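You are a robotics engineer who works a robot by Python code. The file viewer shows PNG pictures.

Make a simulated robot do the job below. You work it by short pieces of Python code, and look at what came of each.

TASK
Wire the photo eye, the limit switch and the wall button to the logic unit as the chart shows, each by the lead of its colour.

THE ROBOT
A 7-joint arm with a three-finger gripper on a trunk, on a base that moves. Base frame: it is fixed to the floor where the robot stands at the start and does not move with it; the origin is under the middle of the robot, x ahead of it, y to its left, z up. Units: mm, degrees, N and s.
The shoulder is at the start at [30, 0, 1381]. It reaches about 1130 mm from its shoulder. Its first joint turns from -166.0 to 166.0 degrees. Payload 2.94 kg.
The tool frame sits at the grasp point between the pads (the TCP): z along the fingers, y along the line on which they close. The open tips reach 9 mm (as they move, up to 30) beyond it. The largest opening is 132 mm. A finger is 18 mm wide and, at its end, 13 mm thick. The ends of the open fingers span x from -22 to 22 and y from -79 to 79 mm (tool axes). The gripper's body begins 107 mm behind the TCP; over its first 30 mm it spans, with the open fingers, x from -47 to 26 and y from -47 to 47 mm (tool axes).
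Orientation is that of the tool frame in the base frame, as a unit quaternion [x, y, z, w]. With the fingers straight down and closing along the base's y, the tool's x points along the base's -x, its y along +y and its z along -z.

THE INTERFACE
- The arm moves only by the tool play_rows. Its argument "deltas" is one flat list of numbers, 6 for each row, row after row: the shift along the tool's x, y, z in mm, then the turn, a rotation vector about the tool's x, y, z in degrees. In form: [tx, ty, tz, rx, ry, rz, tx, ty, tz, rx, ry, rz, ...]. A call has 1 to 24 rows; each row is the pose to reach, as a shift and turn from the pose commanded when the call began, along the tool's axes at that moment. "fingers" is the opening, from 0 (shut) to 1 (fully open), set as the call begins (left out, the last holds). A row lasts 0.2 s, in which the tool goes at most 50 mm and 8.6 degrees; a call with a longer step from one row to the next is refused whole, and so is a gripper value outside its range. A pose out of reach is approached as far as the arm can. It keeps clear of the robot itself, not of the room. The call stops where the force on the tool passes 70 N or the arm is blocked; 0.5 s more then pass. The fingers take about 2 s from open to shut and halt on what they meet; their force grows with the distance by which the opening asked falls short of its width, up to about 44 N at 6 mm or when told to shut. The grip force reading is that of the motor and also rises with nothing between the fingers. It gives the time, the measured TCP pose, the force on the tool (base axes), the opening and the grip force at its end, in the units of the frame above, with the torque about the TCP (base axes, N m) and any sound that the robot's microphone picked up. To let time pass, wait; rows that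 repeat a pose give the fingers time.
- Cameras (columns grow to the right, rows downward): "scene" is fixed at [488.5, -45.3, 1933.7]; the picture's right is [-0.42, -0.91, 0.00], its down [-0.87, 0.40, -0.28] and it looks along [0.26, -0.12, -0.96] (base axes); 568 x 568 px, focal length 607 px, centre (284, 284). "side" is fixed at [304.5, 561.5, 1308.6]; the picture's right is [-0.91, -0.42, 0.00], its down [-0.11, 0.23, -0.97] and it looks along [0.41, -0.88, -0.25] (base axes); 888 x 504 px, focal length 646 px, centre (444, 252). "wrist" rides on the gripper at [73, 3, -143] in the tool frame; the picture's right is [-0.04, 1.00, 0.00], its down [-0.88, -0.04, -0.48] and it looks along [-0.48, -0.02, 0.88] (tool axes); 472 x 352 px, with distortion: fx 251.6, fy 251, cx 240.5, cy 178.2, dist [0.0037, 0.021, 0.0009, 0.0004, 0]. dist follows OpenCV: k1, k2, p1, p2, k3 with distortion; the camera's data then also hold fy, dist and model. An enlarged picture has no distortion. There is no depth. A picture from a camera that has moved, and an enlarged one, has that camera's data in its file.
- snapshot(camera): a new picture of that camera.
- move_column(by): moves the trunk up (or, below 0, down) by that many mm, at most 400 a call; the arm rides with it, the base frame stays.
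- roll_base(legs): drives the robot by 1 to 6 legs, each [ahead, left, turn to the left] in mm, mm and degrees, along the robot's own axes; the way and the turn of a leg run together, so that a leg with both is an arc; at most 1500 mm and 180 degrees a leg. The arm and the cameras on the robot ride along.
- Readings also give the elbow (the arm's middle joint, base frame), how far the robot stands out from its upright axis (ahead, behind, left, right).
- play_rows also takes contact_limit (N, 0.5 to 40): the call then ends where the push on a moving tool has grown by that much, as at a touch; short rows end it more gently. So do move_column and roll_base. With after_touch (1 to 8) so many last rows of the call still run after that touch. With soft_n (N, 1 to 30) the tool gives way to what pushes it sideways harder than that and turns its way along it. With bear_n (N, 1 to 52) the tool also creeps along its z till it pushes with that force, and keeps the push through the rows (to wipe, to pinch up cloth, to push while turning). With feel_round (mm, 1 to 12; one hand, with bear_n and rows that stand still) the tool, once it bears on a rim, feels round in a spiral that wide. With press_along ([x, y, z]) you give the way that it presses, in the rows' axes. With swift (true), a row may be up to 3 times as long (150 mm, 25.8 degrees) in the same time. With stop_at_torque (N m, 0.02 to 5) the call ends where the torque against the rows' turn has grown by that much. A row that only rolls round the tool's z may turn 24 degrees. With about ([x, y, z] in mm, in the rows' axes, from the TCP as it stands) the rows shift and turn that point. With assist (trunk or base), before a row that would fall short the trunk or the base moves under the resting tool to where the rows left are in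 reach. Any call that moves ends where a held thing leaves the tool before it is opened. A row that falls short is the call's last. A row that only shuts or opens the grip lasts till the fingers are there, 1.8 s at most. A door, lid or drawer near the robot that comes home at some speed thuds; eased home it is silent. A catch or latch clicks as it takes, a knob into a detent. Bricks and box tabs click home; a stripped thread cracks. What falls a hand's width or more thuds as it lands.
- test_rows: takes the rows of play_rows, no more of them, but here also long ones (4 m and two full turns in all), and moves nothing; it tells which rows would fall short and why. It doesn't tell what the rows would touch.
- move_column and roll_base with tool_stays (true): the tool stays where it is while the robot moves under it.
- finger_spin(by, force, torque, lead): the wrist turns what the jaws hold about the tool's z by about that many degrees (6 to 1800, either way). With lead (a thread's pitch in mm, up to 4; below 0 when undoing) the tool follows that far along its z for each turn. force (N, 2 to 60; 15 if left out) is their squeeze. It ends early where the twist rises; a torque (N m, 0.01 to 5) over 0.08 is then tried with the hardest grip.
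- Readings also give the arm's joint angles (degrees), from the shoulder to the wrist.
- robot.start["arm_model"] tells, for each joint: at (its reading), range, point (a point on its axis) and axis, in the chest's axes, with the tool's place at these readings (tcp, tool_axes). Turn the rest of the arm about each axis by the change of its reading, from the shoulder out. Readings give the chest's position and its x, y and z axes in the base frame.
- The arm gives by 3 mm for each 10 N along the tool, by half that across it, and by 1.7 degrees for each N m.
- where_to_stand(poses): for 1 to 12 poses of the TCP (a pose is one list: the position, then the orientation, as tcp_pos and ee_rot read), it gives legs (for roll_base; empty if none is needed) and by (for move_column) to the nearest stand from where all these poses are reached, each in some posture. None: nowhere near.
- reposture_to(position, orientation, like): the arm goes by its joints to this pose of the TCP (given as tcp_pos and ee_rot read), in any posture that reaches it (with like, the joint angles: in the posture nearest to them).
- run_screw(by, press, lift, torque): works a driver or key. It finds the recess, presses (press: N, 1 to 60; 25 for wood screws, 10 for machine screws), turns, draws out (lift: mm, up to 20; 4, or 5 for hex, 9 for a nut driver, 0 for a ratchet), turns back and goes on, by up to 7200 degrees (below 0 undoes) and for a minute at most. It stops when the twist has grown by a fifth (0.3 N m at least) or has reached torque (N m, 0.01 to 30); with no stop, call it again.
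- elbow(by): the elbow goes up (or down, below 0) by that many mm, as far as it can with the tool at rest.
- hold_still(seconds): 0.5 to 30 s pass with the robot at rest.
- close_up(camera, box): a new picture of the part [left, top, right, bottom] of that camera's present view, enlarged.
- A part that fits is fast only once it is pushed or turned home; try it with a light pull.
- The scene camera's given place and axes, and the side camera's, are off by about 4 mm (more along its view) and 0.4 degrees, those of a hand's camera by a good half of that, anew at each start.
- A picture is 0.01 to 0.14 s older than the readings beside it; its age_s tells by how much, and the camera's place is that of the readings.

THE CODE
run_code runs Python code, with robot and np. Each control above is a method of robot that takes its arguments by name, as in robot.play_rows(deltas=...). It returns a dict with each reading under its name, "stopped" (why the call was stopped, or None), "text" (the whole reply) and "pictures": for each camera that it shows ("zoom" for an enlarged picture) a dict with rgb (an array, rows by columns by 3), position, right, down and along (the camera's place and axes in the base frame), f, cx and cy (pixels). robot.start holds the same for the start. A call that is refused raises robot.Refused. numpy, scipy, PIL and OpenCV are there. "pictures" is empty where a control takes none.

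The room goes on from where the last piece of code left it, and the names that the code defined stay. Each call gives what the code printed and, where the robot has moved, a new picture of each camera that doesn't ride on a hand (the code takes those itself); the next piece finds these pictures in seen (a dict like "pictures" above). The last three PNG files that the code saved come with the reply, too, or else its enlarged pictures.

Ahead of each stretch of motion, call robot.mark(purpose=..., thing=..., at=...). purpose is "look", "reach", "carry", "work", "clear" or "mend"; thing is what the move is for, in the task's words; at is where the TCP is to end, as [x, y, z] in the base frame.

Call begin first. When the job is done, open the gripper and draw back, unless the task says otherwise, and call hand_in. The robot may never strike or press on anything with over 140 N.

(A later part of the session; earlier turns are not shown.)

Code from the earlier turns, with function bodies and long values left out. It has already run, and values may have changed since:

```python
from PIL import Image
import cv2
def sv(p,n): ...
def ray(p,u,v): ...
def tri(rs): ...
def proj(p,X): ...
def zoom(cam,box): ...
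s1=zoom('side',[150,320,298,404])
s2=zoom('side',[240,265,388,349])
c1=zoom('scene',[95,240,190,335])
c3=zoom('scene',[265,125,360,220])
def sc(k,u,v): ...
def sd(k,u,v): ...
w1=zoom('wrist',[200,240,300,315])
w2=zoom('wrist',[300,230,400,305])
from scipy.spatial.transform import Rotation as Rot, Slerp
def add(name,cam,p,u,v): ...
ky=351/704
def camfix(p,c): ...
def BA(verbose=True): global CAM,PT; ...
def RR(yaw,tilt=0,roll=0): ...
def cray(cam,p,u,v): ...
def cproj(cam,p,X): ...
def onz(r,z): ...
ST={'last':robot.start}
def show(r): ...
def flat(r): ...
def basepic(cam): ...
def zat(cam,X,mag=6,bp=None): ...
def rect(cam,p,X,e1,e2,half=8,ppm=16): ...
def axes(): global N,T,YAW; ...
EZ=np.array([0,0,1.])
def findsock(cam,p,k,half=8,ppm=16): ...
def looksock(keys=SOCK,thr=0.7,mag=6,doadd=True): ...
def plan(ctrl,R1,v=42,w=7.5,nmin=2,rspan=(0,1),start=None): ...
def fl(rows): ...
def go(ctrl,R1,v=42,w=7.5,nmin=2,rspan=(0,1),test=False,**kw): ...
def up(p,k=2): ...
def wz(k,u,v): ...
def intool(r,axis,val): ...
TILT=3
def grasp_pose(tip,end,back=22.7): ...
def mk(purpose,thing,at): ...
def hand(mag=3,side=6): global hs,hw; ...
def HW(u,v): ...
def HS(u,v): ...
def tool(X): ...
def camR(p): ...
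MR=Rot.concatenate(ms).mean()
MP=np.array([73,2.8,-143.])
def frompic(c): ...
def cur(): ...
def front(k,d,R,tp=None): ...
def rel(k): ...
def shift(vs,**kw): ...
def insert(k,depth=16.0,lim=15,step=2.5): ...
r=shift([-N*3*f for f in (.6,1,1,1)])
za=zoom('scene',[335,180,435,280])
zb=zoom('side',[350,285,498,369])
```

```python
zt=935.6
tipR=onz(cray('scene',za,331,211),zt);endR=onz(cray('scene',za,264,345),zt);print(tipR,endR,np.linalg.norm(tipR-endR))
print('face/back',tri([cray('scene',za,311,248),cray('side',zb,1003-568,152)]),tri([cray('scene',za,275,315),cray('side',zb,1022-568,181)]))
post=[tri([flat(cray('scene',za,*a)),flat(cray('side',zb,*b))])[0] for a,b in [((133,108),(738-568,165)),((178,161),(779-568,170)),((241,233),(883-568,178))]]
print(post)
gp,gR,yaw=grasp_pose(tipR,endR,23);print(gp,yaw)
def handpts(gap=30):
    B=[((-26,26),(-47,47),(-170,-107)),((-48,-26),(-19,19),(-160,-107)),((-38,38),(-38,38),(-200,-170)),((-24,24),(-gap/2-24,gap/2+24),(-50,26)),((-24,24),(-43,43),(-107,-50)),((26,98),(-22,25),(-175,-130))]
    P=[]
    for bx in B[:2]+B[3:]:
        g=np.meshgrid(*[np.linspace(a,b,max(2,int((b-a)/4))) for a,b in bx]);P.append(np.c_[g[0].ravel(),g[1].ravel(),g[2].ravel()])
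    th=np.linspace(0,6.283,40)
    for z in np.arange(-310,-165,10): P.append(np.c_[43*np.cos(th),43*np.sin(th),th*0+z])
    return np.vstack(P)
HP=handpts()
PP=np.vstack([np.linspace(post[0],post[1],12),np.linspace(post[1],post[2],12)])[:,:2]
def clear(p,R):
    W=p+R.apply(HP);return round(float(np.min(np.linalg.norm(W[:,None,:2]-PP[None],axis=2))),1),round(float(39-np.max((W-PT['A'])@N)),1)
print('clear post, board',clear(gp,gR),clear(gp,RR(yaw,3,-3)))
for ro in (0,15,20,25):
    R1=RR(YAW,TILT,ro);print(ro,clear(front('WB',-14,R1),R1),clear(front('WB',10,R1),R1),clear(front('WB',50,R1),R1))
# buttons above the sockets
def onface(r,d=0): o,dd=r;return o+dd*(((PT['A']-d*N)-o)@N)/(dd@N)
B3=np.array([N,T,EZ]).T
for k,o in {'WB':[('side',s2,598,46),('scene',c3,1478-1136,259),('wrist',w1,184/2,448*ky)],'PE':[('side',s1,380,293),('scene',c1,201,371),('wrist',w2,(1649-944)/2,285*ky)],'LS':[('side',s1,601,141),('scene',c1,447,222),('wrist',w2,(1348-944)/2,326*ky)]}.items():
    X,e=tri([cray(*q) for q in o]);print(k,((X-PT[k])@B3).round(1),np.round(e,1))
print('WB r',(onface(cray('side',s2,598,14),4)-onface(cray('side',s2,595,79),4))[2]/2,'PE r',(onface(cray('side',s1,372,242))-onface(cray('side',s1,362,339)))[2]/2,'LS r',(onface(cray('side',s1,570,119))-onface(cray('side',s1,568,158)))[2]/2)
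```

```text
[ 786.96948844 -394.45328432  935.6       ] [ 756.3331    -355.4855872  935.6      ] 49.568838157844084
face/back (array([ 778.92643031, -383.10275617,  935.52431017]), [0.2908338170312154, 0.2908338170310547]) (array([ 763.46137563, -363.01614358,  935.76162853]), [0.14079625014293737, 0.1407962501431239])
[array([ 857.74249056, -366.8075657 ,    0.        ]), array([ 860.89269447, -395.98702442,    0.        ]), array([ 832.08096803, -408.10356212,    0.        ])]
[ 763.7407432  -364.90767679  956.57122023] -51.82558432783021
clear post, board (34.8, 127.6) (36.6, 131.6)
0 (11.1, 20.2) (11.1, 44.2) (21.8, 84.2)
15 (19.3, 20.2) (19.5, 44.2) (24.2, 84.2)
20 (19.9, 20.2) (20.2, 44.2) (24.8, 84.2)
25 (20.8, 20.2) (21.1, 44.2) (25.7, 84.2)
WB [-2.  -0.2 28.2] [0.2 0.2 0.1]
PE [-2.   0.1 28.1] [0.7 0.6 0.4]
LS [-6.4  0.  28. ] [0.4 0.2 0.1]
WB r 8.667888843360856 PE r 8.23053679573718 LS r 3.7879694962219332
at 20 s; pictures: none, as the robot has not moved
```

```python
def cur():
    p,R=frompic(basepic('wrist'));r=ST['last']
    return (p+np.array(r['tcp_pos']))/2,Rot.concatenate([R,Rot.from_quat(r['ee_rot'])]).mean()
def cray(cam,p,u,v):
    if cam=='wrist' and np.allclose(p['position'],basepic('wrist')['position']):
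        t,R=cur();p=dict(p);p['position']=t+R.apply(MP);p['right'],p['down'],p['along']=(R*MR).as_matrix().T
    return ray(camfix(p,CAM[cam]),u,v)
def release(thing):
    p0=cur()[0];mk('clear',thing,p0)
    return show(robot.play_rows(deltas=[0]*6,fingers=0.22))
release('red lead, plug in logic unit A')
p0=cur()[0];hov=gp+[0,0,32]
mk('reach','red lead, right plug',gp)
go([p0-25*N+[0,0,70],hov+[-15,40,60],hov],gR,v=35,rspan=(0.12,0.9))
def look(X,mag=3.5,side=6):
    global hw,hs
    hw=zat('wrist',X,mag);hs=zat('side',X+[0,0,12],side)
    A=up(hw)[:700];B=np.array(Image.fromarray(hs['rgb']).resize((1776,1008),Image.LANCZOS))[154:854,438:1338]
    Image.fromarray(np.hstack([np.pad(A,((0,700-A.shape[0]),(0,944-A.shape[1]),(0,0))),B])).save('hand.png')
look((tipR+endR)/2);sv(zat('side',PT['A']-15*N,6),'a.png')
```

```text
t 22.4 tcp [823.4, -92.4, 1004.3] F [-0.3, -0.1, 0.0] M [0.03, 0.0, -0.02] gap 29.2 0.1 stop None
    {'mean force': [-0.82, 0.07, 0.0], "joints allow a turn about the tool's z of": [180.0, -150.0]}
t 26.1 tcp [760.7, -363.9, 990.2] F [1.0, 0.0, -0.5] M [-0.04, 0.02, 0.04] gap 29.2 0.2 stop None
    {"joints allow a turn about the tool's z of": [140.0, -200.0]}
   rows 13 err [-2.82  1.11  1.03] [-0.23 -0.04  0.19] q [26.1, 44.0, 22.5, 82.2, -2.2, 28.2, 27.7]
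at 26 s; pictures: scene, side, hand.png, a.png
```

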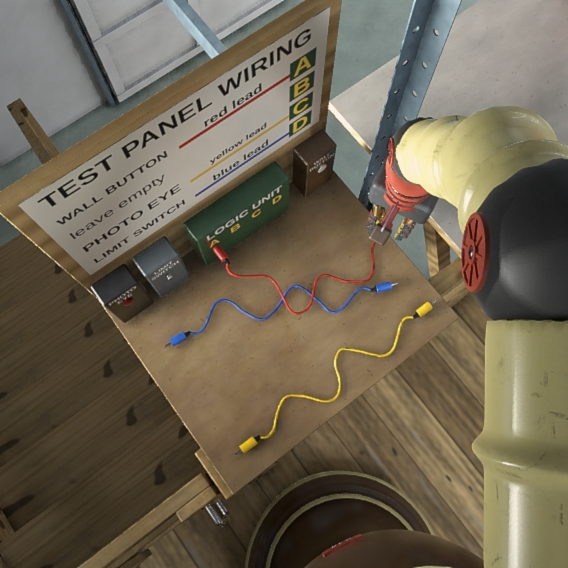

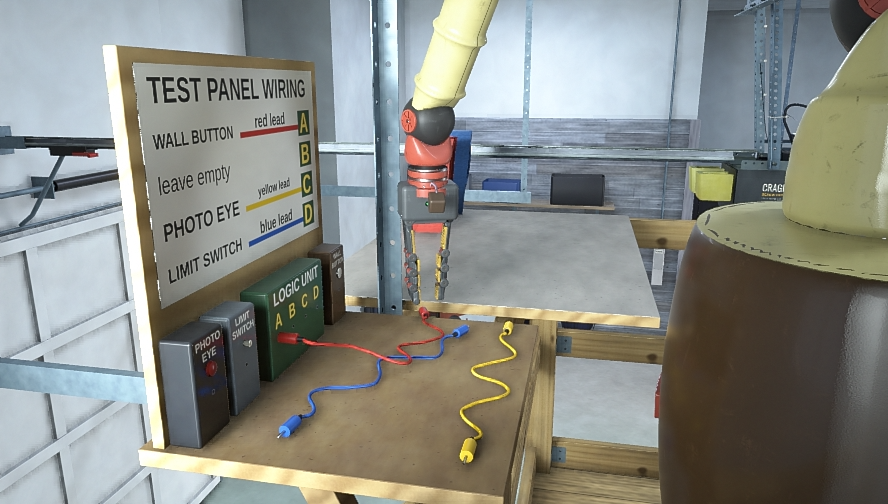

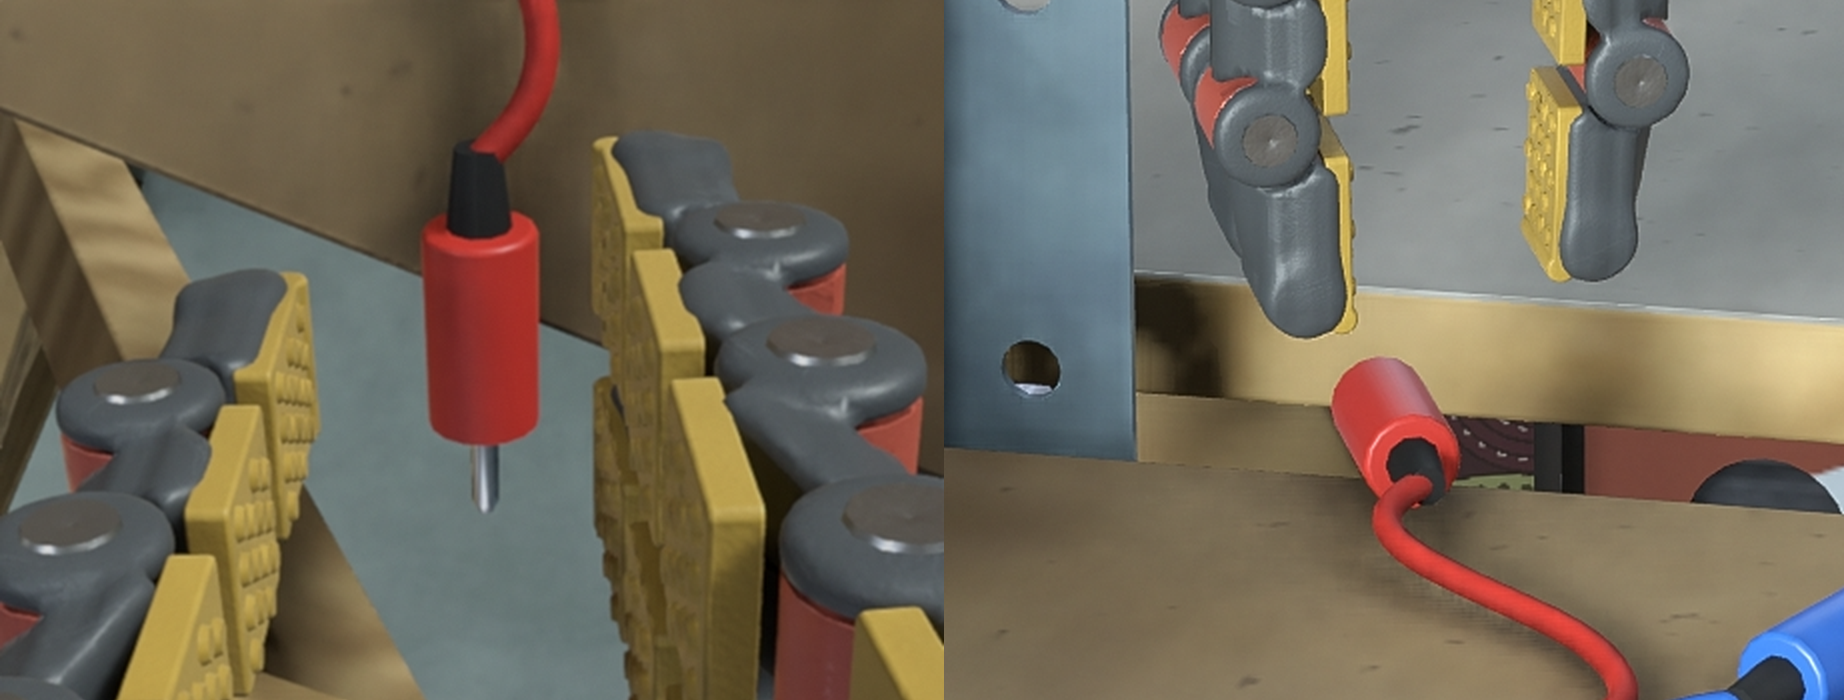

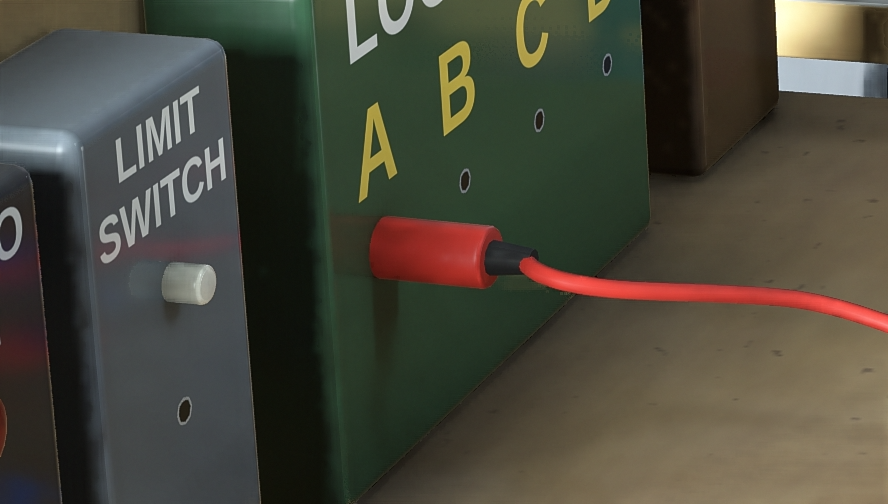

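```python
t2=onz(HW(486,514),zt);e2=onz(HW(477,147),zt);print(t2-tipR,e2-endR)
print('bulbs',intool(HS(1346,322),0,21.5),intool(HS(1559,271),0,8.5))
gp,gR,yaw=grasp_pose(t2,e2,23.2);gp[2]-=0.8;print(gp,yaw)
def descend(thing):
    mk('reach',thing,gp)
    r=go([gp+[0,0,18],gp],gR,v=8,contact_limit=3);hand();return r
r=descend('red lead, right plug')
```

```text
[0.159361 0.790988 0.      ] [0.50008098 1.70404355 0.        ]
bulbs [21.5        15.95710033 24.18608713] [  8.5        -16.87398715  24.23798377]
[ 764.11775922 -363.37085056  955.77122023] -52.777647548637546
t 28.2 tcp [765.2, -364.4, 954.8] F [0.2, 0.0, 1.6] M [0.11, -0.01, -0.02] gap 29.2 0.3 stop None
    {"joints allow a turn about the tool's z of": [140.0, -200.0]}
   rows 7 err [ 0.72 -1.87 -0.76] [-0.21  0.13 -0.26] q [26.0, 47.8, 23.0, 79.5, -2.2, 26.7, 28.4]
at 28 s; pictures: scene, side, hand.png
```

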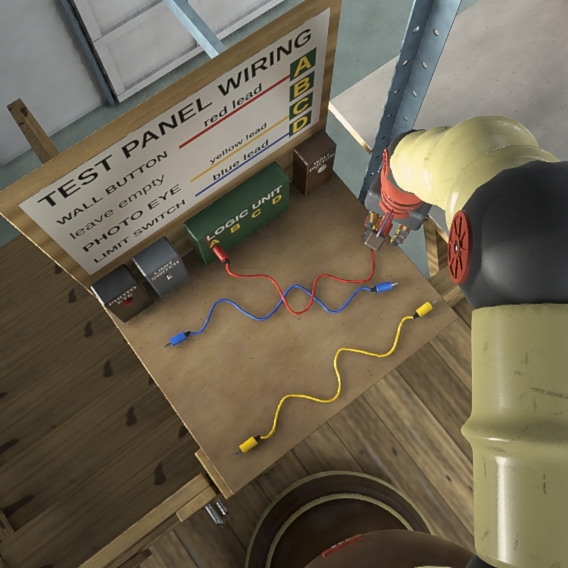

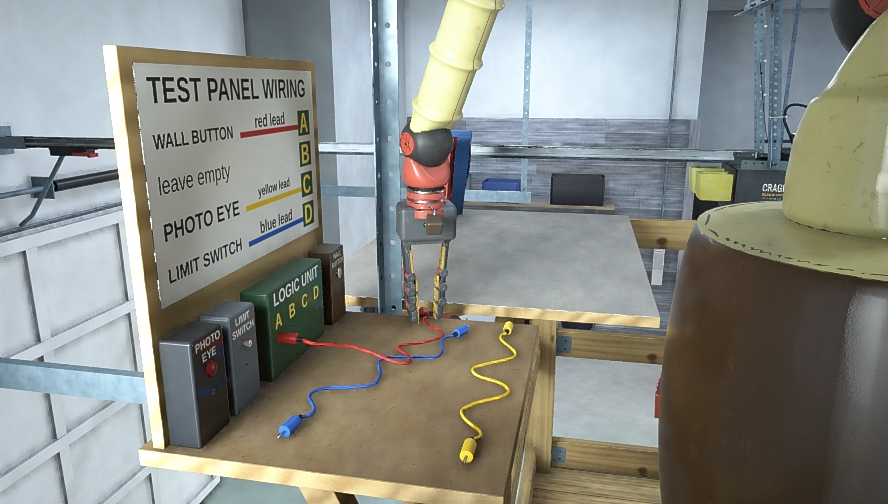

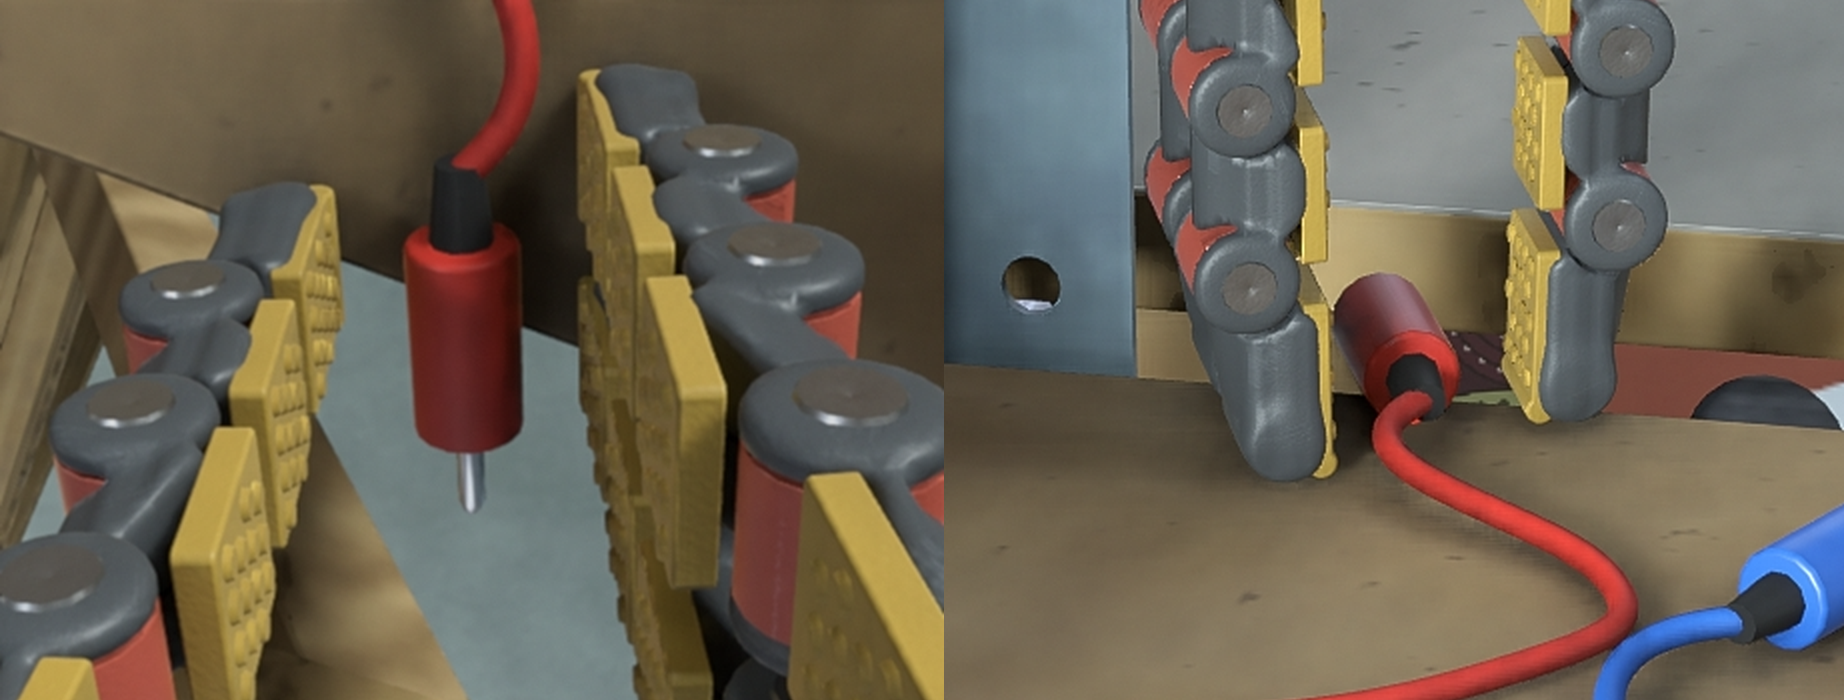

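```python
t3=onz(HW(472,513),zt);e3=onz(HW(459,160),zt);TIP=tool(t3);print(TIP,tool(e3))
assert -38.5<TIP[0]<-35.3
r=show(robot.play_rows(deltas=[0]*6,fingers=0.0))
assert 12<r['finger_gap']<15.5
TIP[1]=-0.8
R1=RR(YAW,TILT,15);p1=front('WB',8,R1);p0=cur()[0]
ctrl=[p0+[0,10,55],p1-55*N+[0,0,5],p1]
rows=plan(ctrl,R1,25,7,2,(0.1,0.92));R0=cur()[1]
cl=[clear(p0+R0.apply(x[:3]),R0*Rot.from_rotvec(np.radians(x[3:]))) for x in rows];print(cl)
assert np.min(cl)>12
mk('carry','red lead, right plug to the wall button',p1)
go(ctrl,R1,v=25,w=7,rspan=(0.1,0.92));hand()
```

```text
[-35.61727513  -0.12360863  21.22721875] [14.35004752  0.37133275 18.7213066 ]
t 29.4 tcp [763.3, -364.8, 954.6] F [0.4, -0.3, -0.4] M [-0.01, -0.01, -0.01] gap 13.4 43.6 stop None
    {'mean force': [0.26, 0.33, 0.67], "joints allow a turn about the tool's z of": [140.0, -200.0]}
[(35.6, 126.8), (38.8, 123.5), (43.2, 118.1), (40.7, 113.3), (42.4, 109.1), (41.8, 104.1), (38.8, 96.5), (38.9, 89.2), (31.3, 81.6), (18.7, 73.3), (16.4, 62.2), (18.6, 49.4), (18.8, 41.4)]
t 32.6 tcp [848.2, -302.1, 1001.0] F [0.1, 0.2, 0.1] M [0.02, -0.02, 0.0] gap 13.4 44.0 stop None
    {"joints allow a turn about the tool's z of": [180.0, -170.0]}
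   rows 13 err [ 0.58  2.02 -0.23] [ 0.09 -0.16  0.18] q [14.3, 46.1, 21.5, 78.2, -27.4, 26.7, -3.3]
at 33 s; pictures: scene, side, hand.png
```

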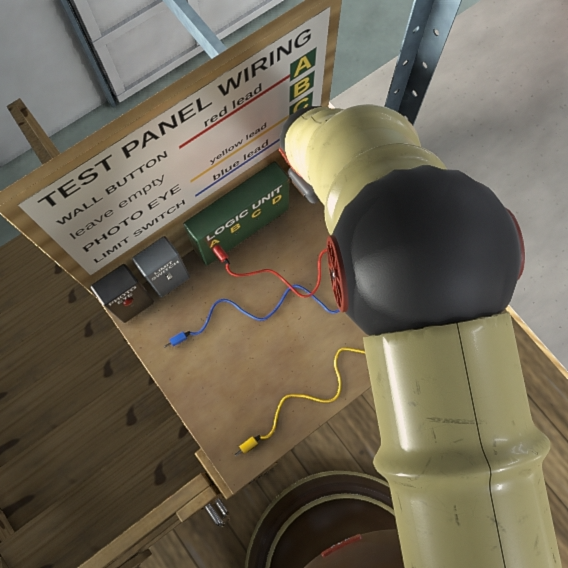

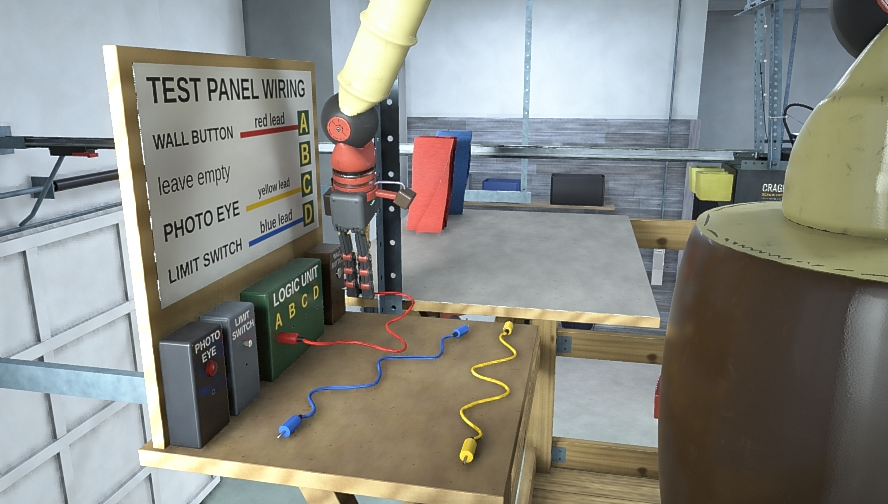

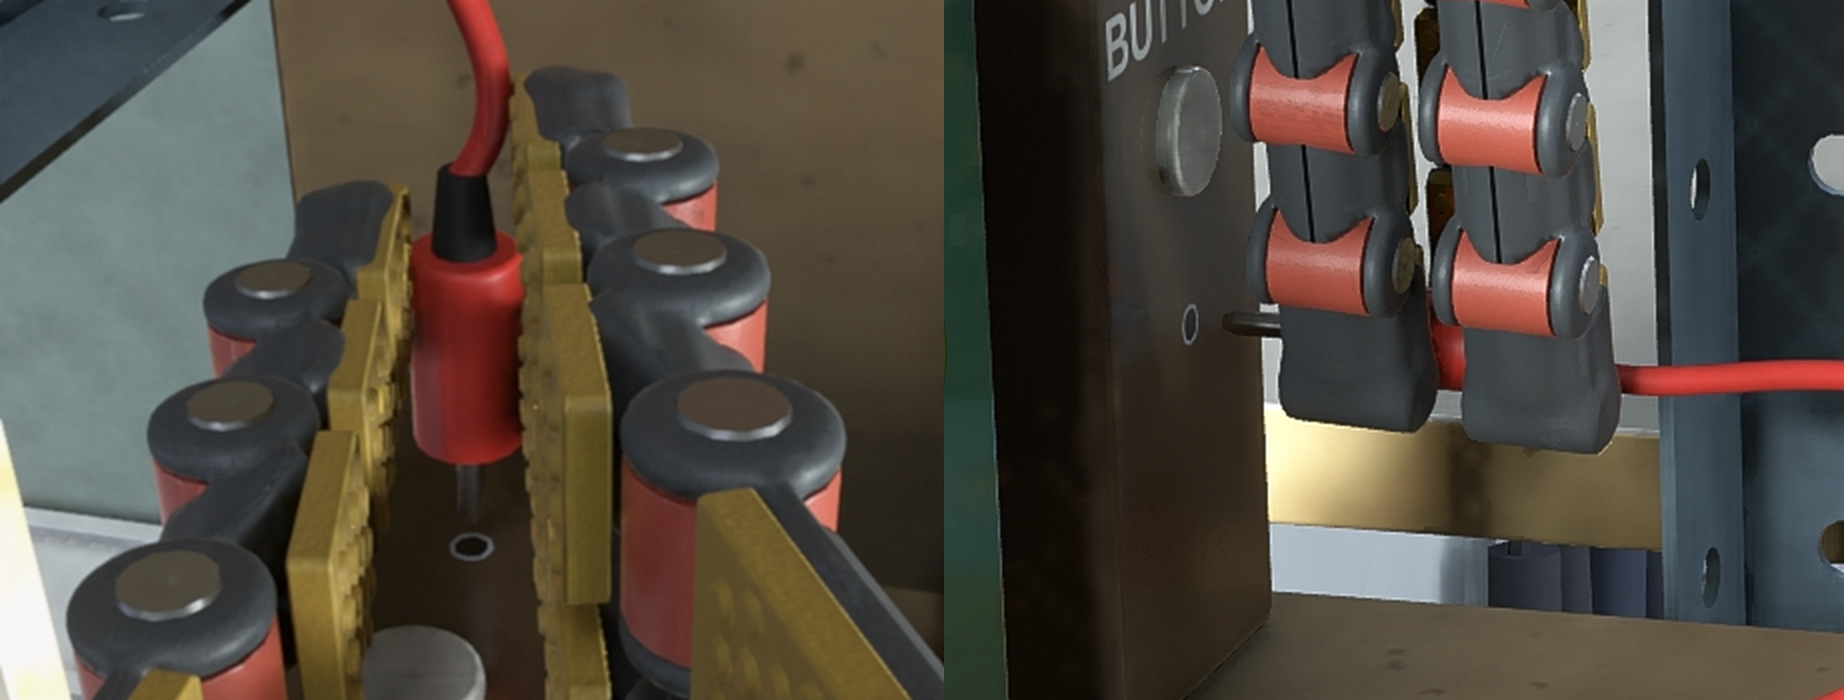

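```python
def offs(k,tw,ts,ew=None):
    global TIP,E
    uw,s_w,_,_=findsock('wrist',hw,k);us=cproj('side',hs,PT[k])
    sk,e0=tri([cray('wrist',hw,*uw),cray('side',hs,*us)]);tp,e1=tri([HW(*tw),HS(*ts)])
    E=(tp-sk)@B3;TIP=tool(tp)
    print('socket px',(2*uw).round(1),round(s_w,2),(2*us+[944-438,-154]).round(1),'sk-PT',(sk-PT[k]).round(2),np.round([e0[0],e1[0]],2),'E',E.round(2),'TIP',TIP.round(2))
    if ew:
        o,d=HW(*ew);e=onz((o,d),tp[2]);v=tp-e;print('len',np.linalg.norm(v).round(2),'yaw err',np.degrees(np.arctan2(v@T,v@N)).round(2))
offs('WB',(470,521),(1222,322),(462,170))
```

```text
socket px [471.4 546.8] 0.92 [1190.5  324.8] sk-PT [-1.15  1.17  0.25] [0.38 0.45] E [-4.8   0.25  0.77] TIP [-36.96  -1.17  20.25]
len 50.3 yaw err -1.65
at 33 s; pictures: none, as the robot has not moved
```

```python
def insert(thing,dyaw=0,depth=23.5,lim=22):
    p,R=cur();mk('work',thing,p+(14-E[0])*N)
    lat=-E[1]*T-E[2]*EZ;gap=-E[0]
    ds=[gap*0.4,gap*0.8]+list(np.linspace(gap+1.2,gap+depth,9))
    rows=[]
    for i,d in enumerate(ds):
        f=min(1,(i+1)/1.3);v=N*d+lat*f+EZ*1.5*np.clip((d-gap-8)/15,0,1)
        rows.append([*R.inv().apply(v),*R.inv().apply(EZ*dyaw*f)])
    r=show(robot.play_rows(deltas=fl(rows),about=fl(TIP),contact_limit=lim));return r
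def pull(r):
    f=-np.array(r['ft_force'])@N;d=0.52*f+1.8
    return shift([(-N*d-EZ*1.3)*k for k in (.35,.7,1,1,1)])
r=insert('red lead, right plug into the wall button',dyaw=1.2);print(rel('WB'));hand()
```

```text
t 35.1 tcp [867.7, -298.3, 1001.2] F [-17.2, -4.6, 3.6] M [-0.11, 0.2, -0.07] gap 13.4 43.7 stop None
    {"joints allow a turn about the tool's z of": [180.0, -160.0], 'heard': 'snap'}
[14.72  1.42  0.39]
at 35 s; pictures: scene, side, hand.png
```

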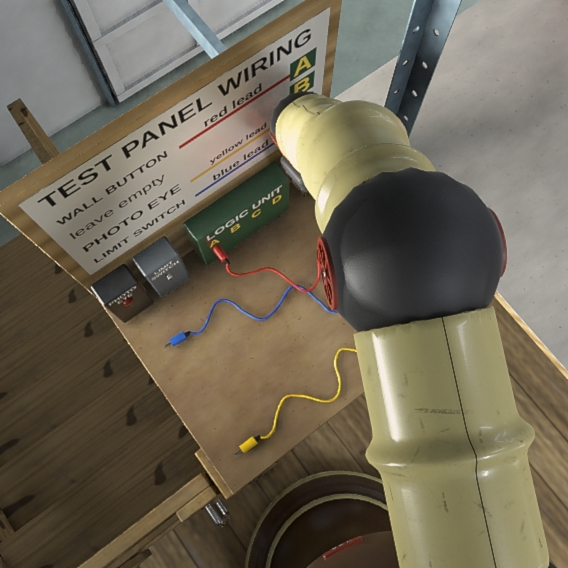

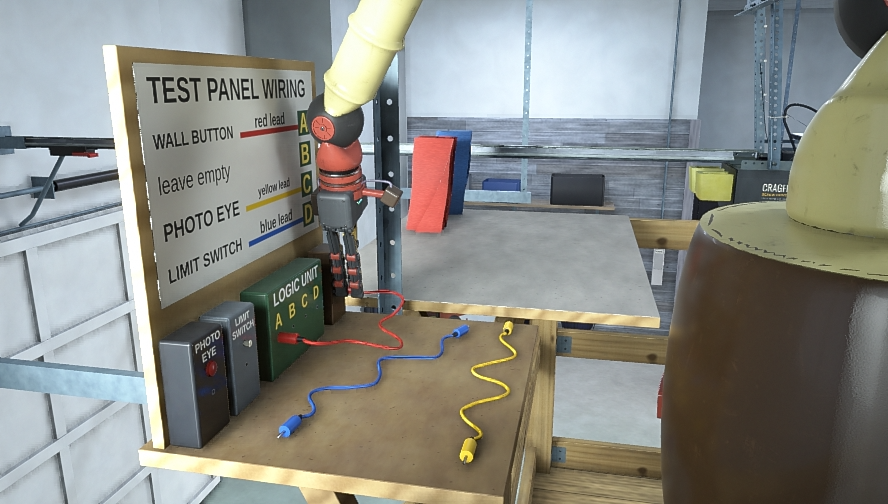

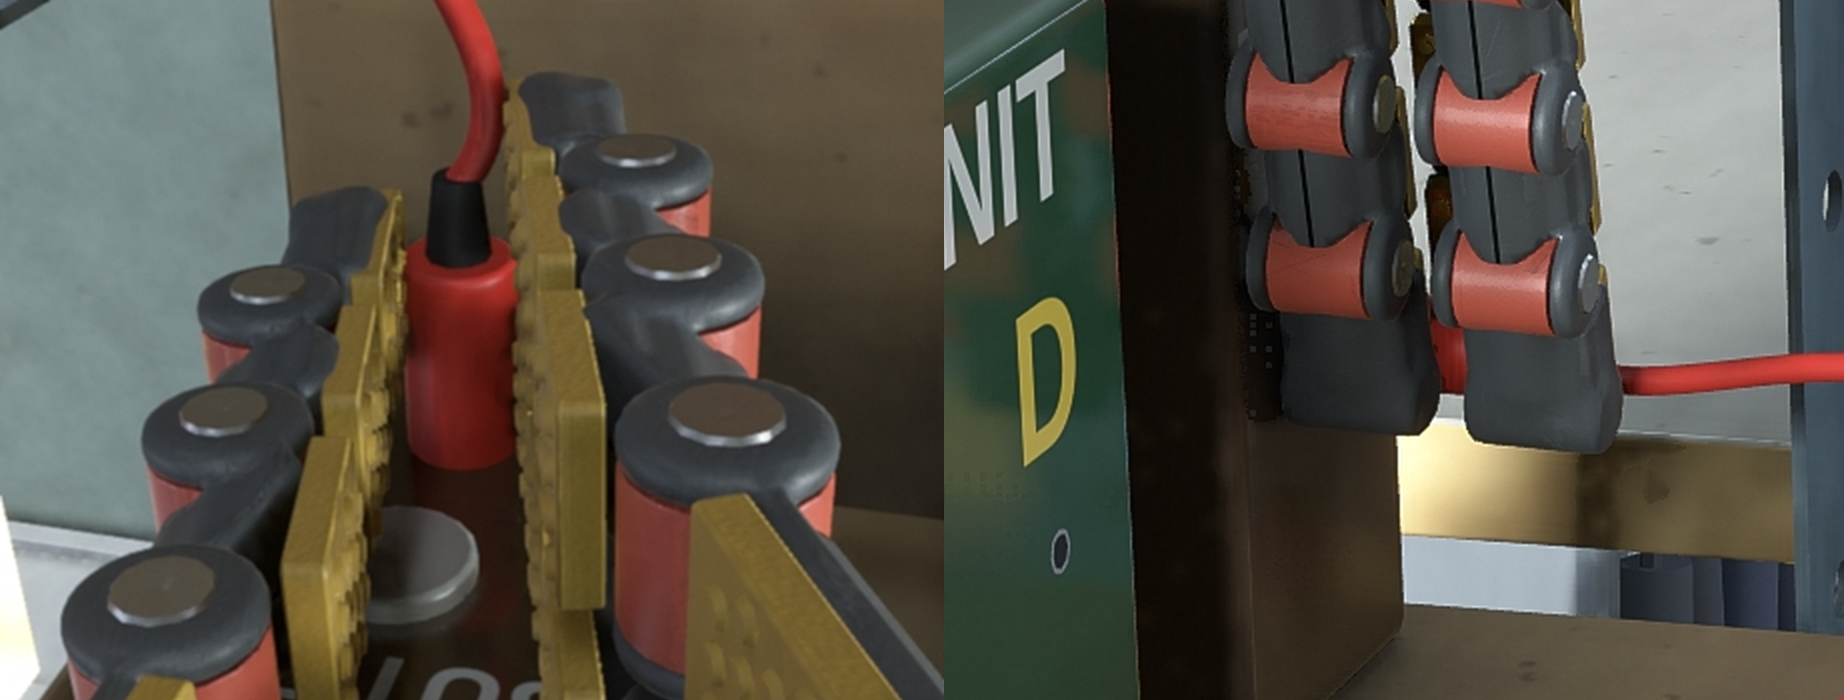

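```python
r=pull(r);print(rel('WB'));hand()
za=zat('scene',(PT['bL_tip']+PT['bL_end'])/2);im=za['rgb'].copy()
for n in ('bL_tip','bL_end'): cv2.circle(im,tuple(int(x) for x in cproj('scene',za,PT[n])),3,(0,255,0),1)
Image.fromarray(im).save('a.png')
```

```text
t 36.2 tcp [867.4, -298.5, 1000.7] F [2.0, -0.2, -1.5] M [0.01, 0.03, -0.01] gap 13.4 44.3 stop None
    {'mean force': [1.07, -0.1, -0.25], "joints allow a turn about the tool's z of": [180.0, -160.0]}
[14.19  2.14  0.72]
at 36 s; pictures: scene, side, hand.png, a.png
```

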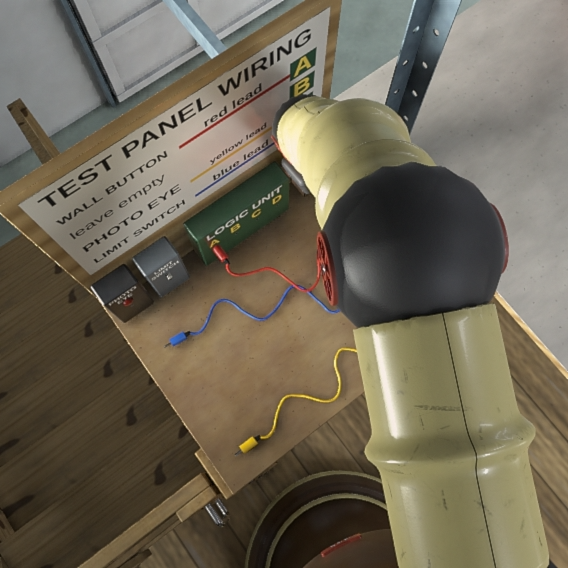

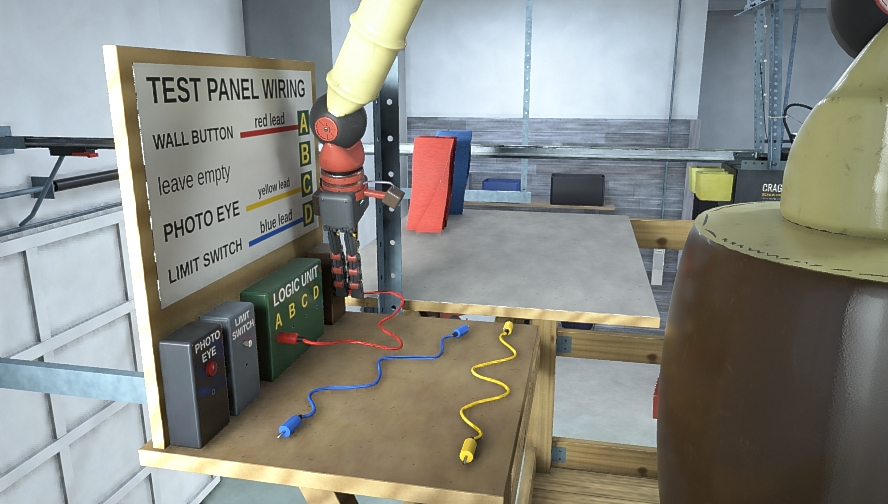

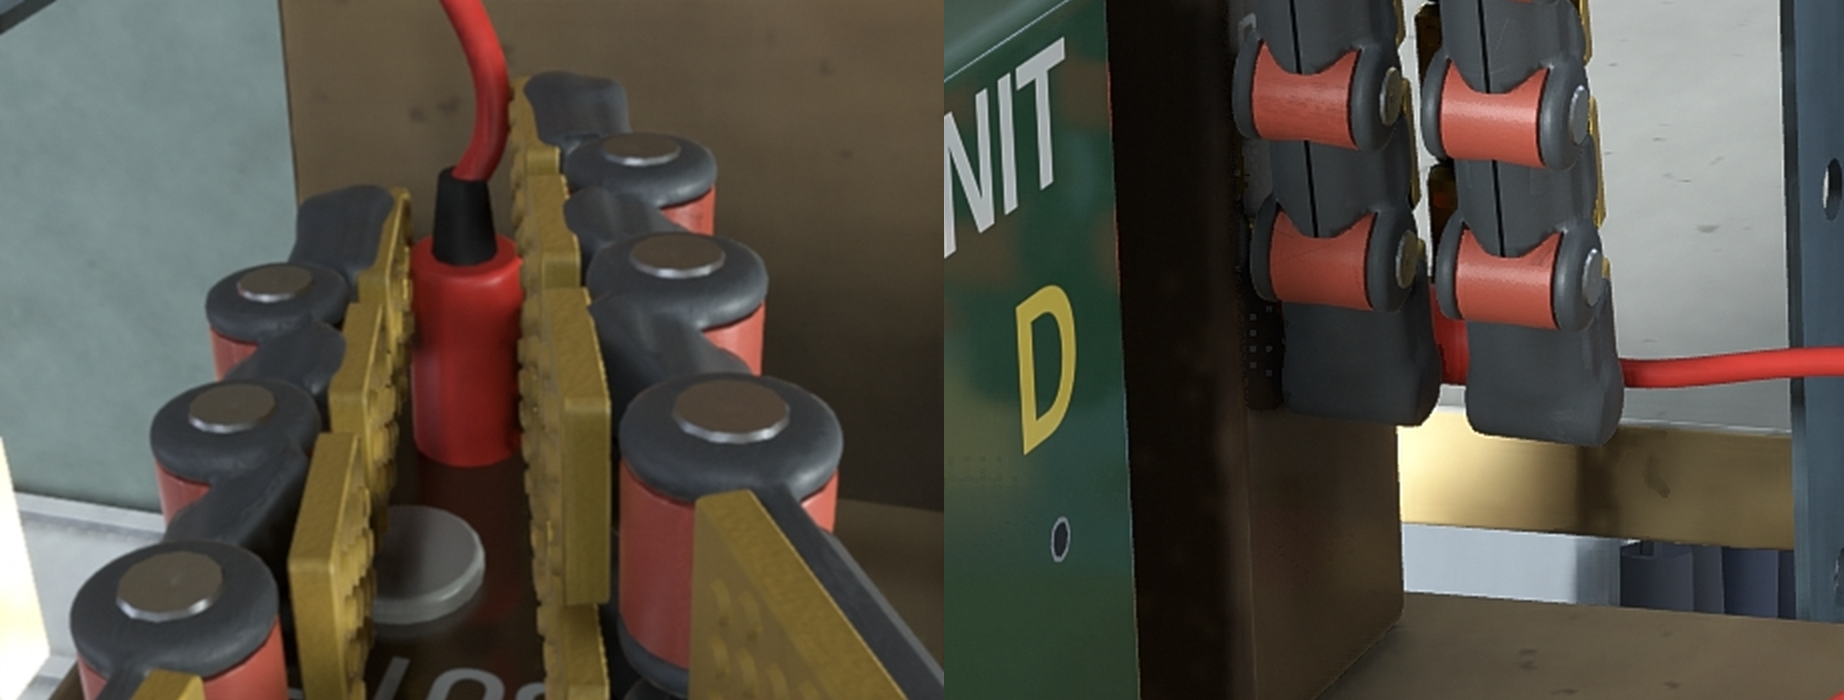

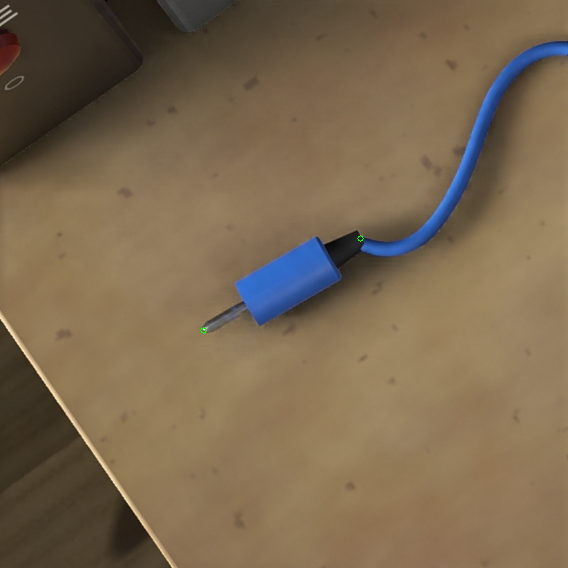

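```python
def pull(r):
    f=-np.array(r['ft_force'])@N;d=0.52*f+3.0
    return shift([(-N*d-EZ*1.5)*k for k in (.35,.7,1,1,1)])
def chk(ctrl,R1,**kw):
    p0,R0=cur();rows=plan(ctrl,R1,**kw)
    cl=np.array([clear(p0+R0.apply(x[:3]),R0*Rot.from_rotvec(np.radians(x[3:]))) for x in rows]);print('clear',cl.min(0),len(rows));assert cl.min()>12
gp,gR,yaw=grasp_pose(PT['bL_tip'],PT['bL_end'],23.5);hov=gp+[0,0,32];p0,R0=cur()
ctrl=[p0-25*N+R0.apply([0,0,-95]),hov+[0,-30,90],hov];kw=dict(v=38,rspan=(0.15,0.92))
chk(ctrl,gR,**kw)
release('red lead, plug in the wall button')
mk('reach','blue lead, left plug',gp)
go(ctrl,gR,**kw)
look((PT['bL_tip']+PT['bL_end'])/2);sv(zat('side',PT['WB']-25*N,6),'a.png')
```

```text
clear [23.6 24.7] 16
t 37.7 tcp [866.0, -300.7, 1002.0] F [-0.4, -0.4, -0.2] M [0.01, 0.02, -0.03] gap 28.9 0.0 stop None
    {'mean force': [1.24, 0.41, -1.06], "joints allow a turn about the tool's z of": [180.0, -160.0]}
t 41.9 tcp [742.2, 17.9, 986.0] F [-0.9, -0.9, 0.7] M [0.0, 0.02, 0.01] gap 28.9 0.0 stop None
    {"joints allow a turn about the tool's z of": [260.0, -70.0]}
   rows 16 err [-1.93 -0.44 -2.4 ] [-0.11  0.3   0.19] q [-8.1, 39.8, 22.1, 94.9, 7.1, 22.9, -95.0]
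at 42 s; pictures: scene, side, hand.png, a.png
```

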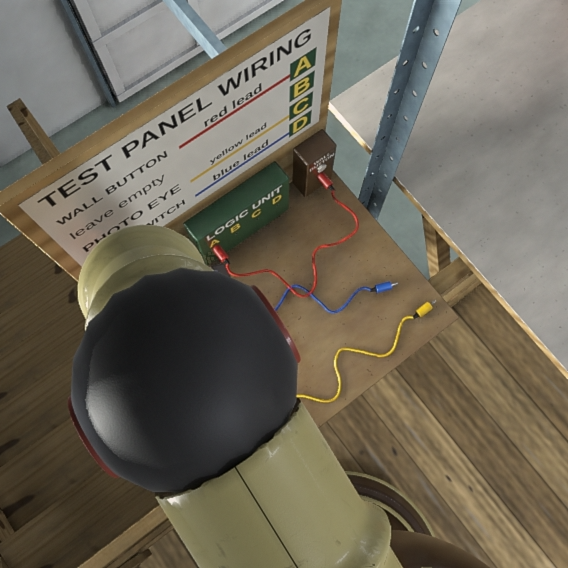

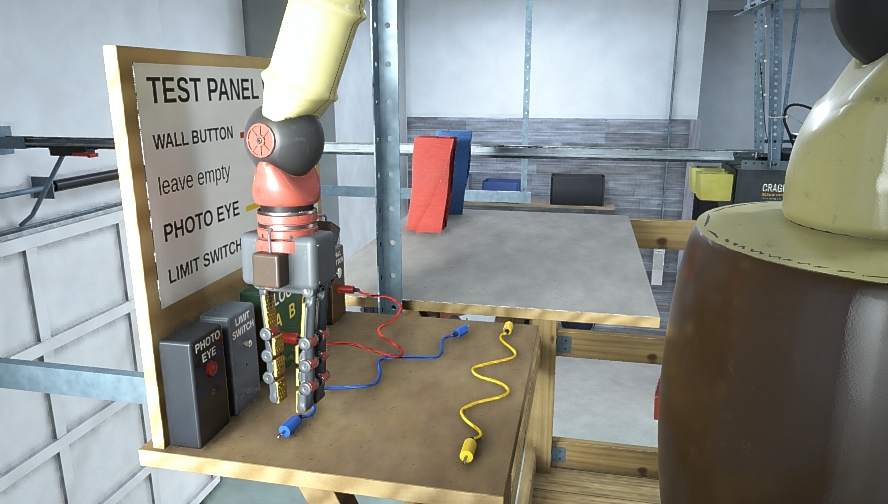

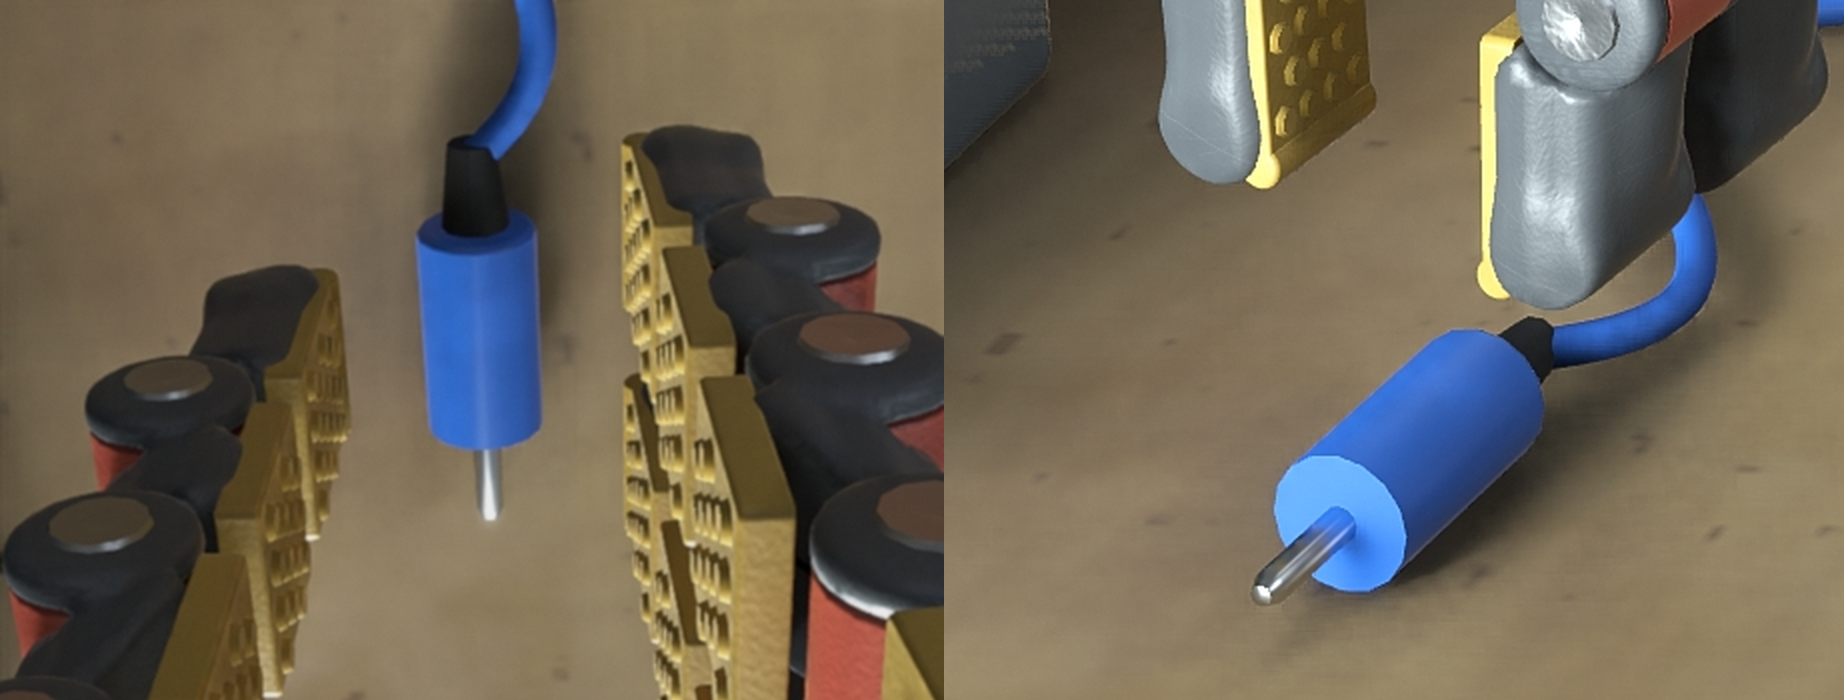

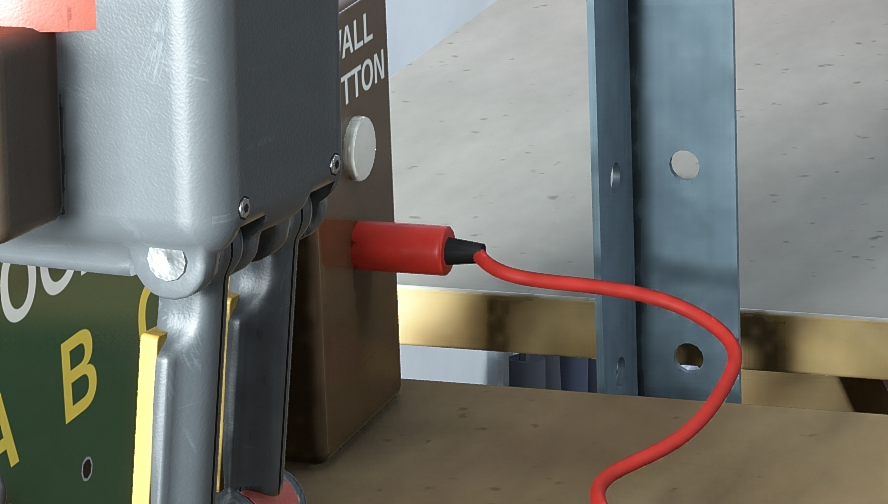

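```python
t2=onz(HW(490,519),zt);e2=onz(HW(471,144),zt);print(t2-PT['bL_tip'],e2-PT['bL_end'])
b1,b2=intool(HS(1495,280),0,-21.5),intool(HS(1264,171),0,-8.5);print('bulbs',b1,b2)
gp,gR,yaw=grasp_pose(t2,e2,23.6);gp[2]-=0.8;print(gp,yaw)
r=descend('blue lead, left plug')
```

```text
[-0.4652535  -0.28602534  0.01317995] [-0.54616597 -0.71138292  0.00764175]
bulbs [-21.5         15.04580934  24.78511857] [ -8.5        -17.46759666  24.77223769]
[742.87777348  17.22211171 955.77122023] 96.54805698097564
t 43.9 tcp [744.2, 19.5, 957.2] F [0.6, -0.6, -0.1] M [0.0, -0.01, -0.05] gap 28.9 0.1 stop None
    {"joints allow a turn about the tool's z of": [270.0, -70.0]}
   rows 6 err [1.04 1.59 1.59] [ 0.07 -0.15  0.01] q [-8.0, 42.8, 23.1, 92.7, 8.6, 21.1, -96.7]
at 44 s; pictures: scene, side, hand.png
```

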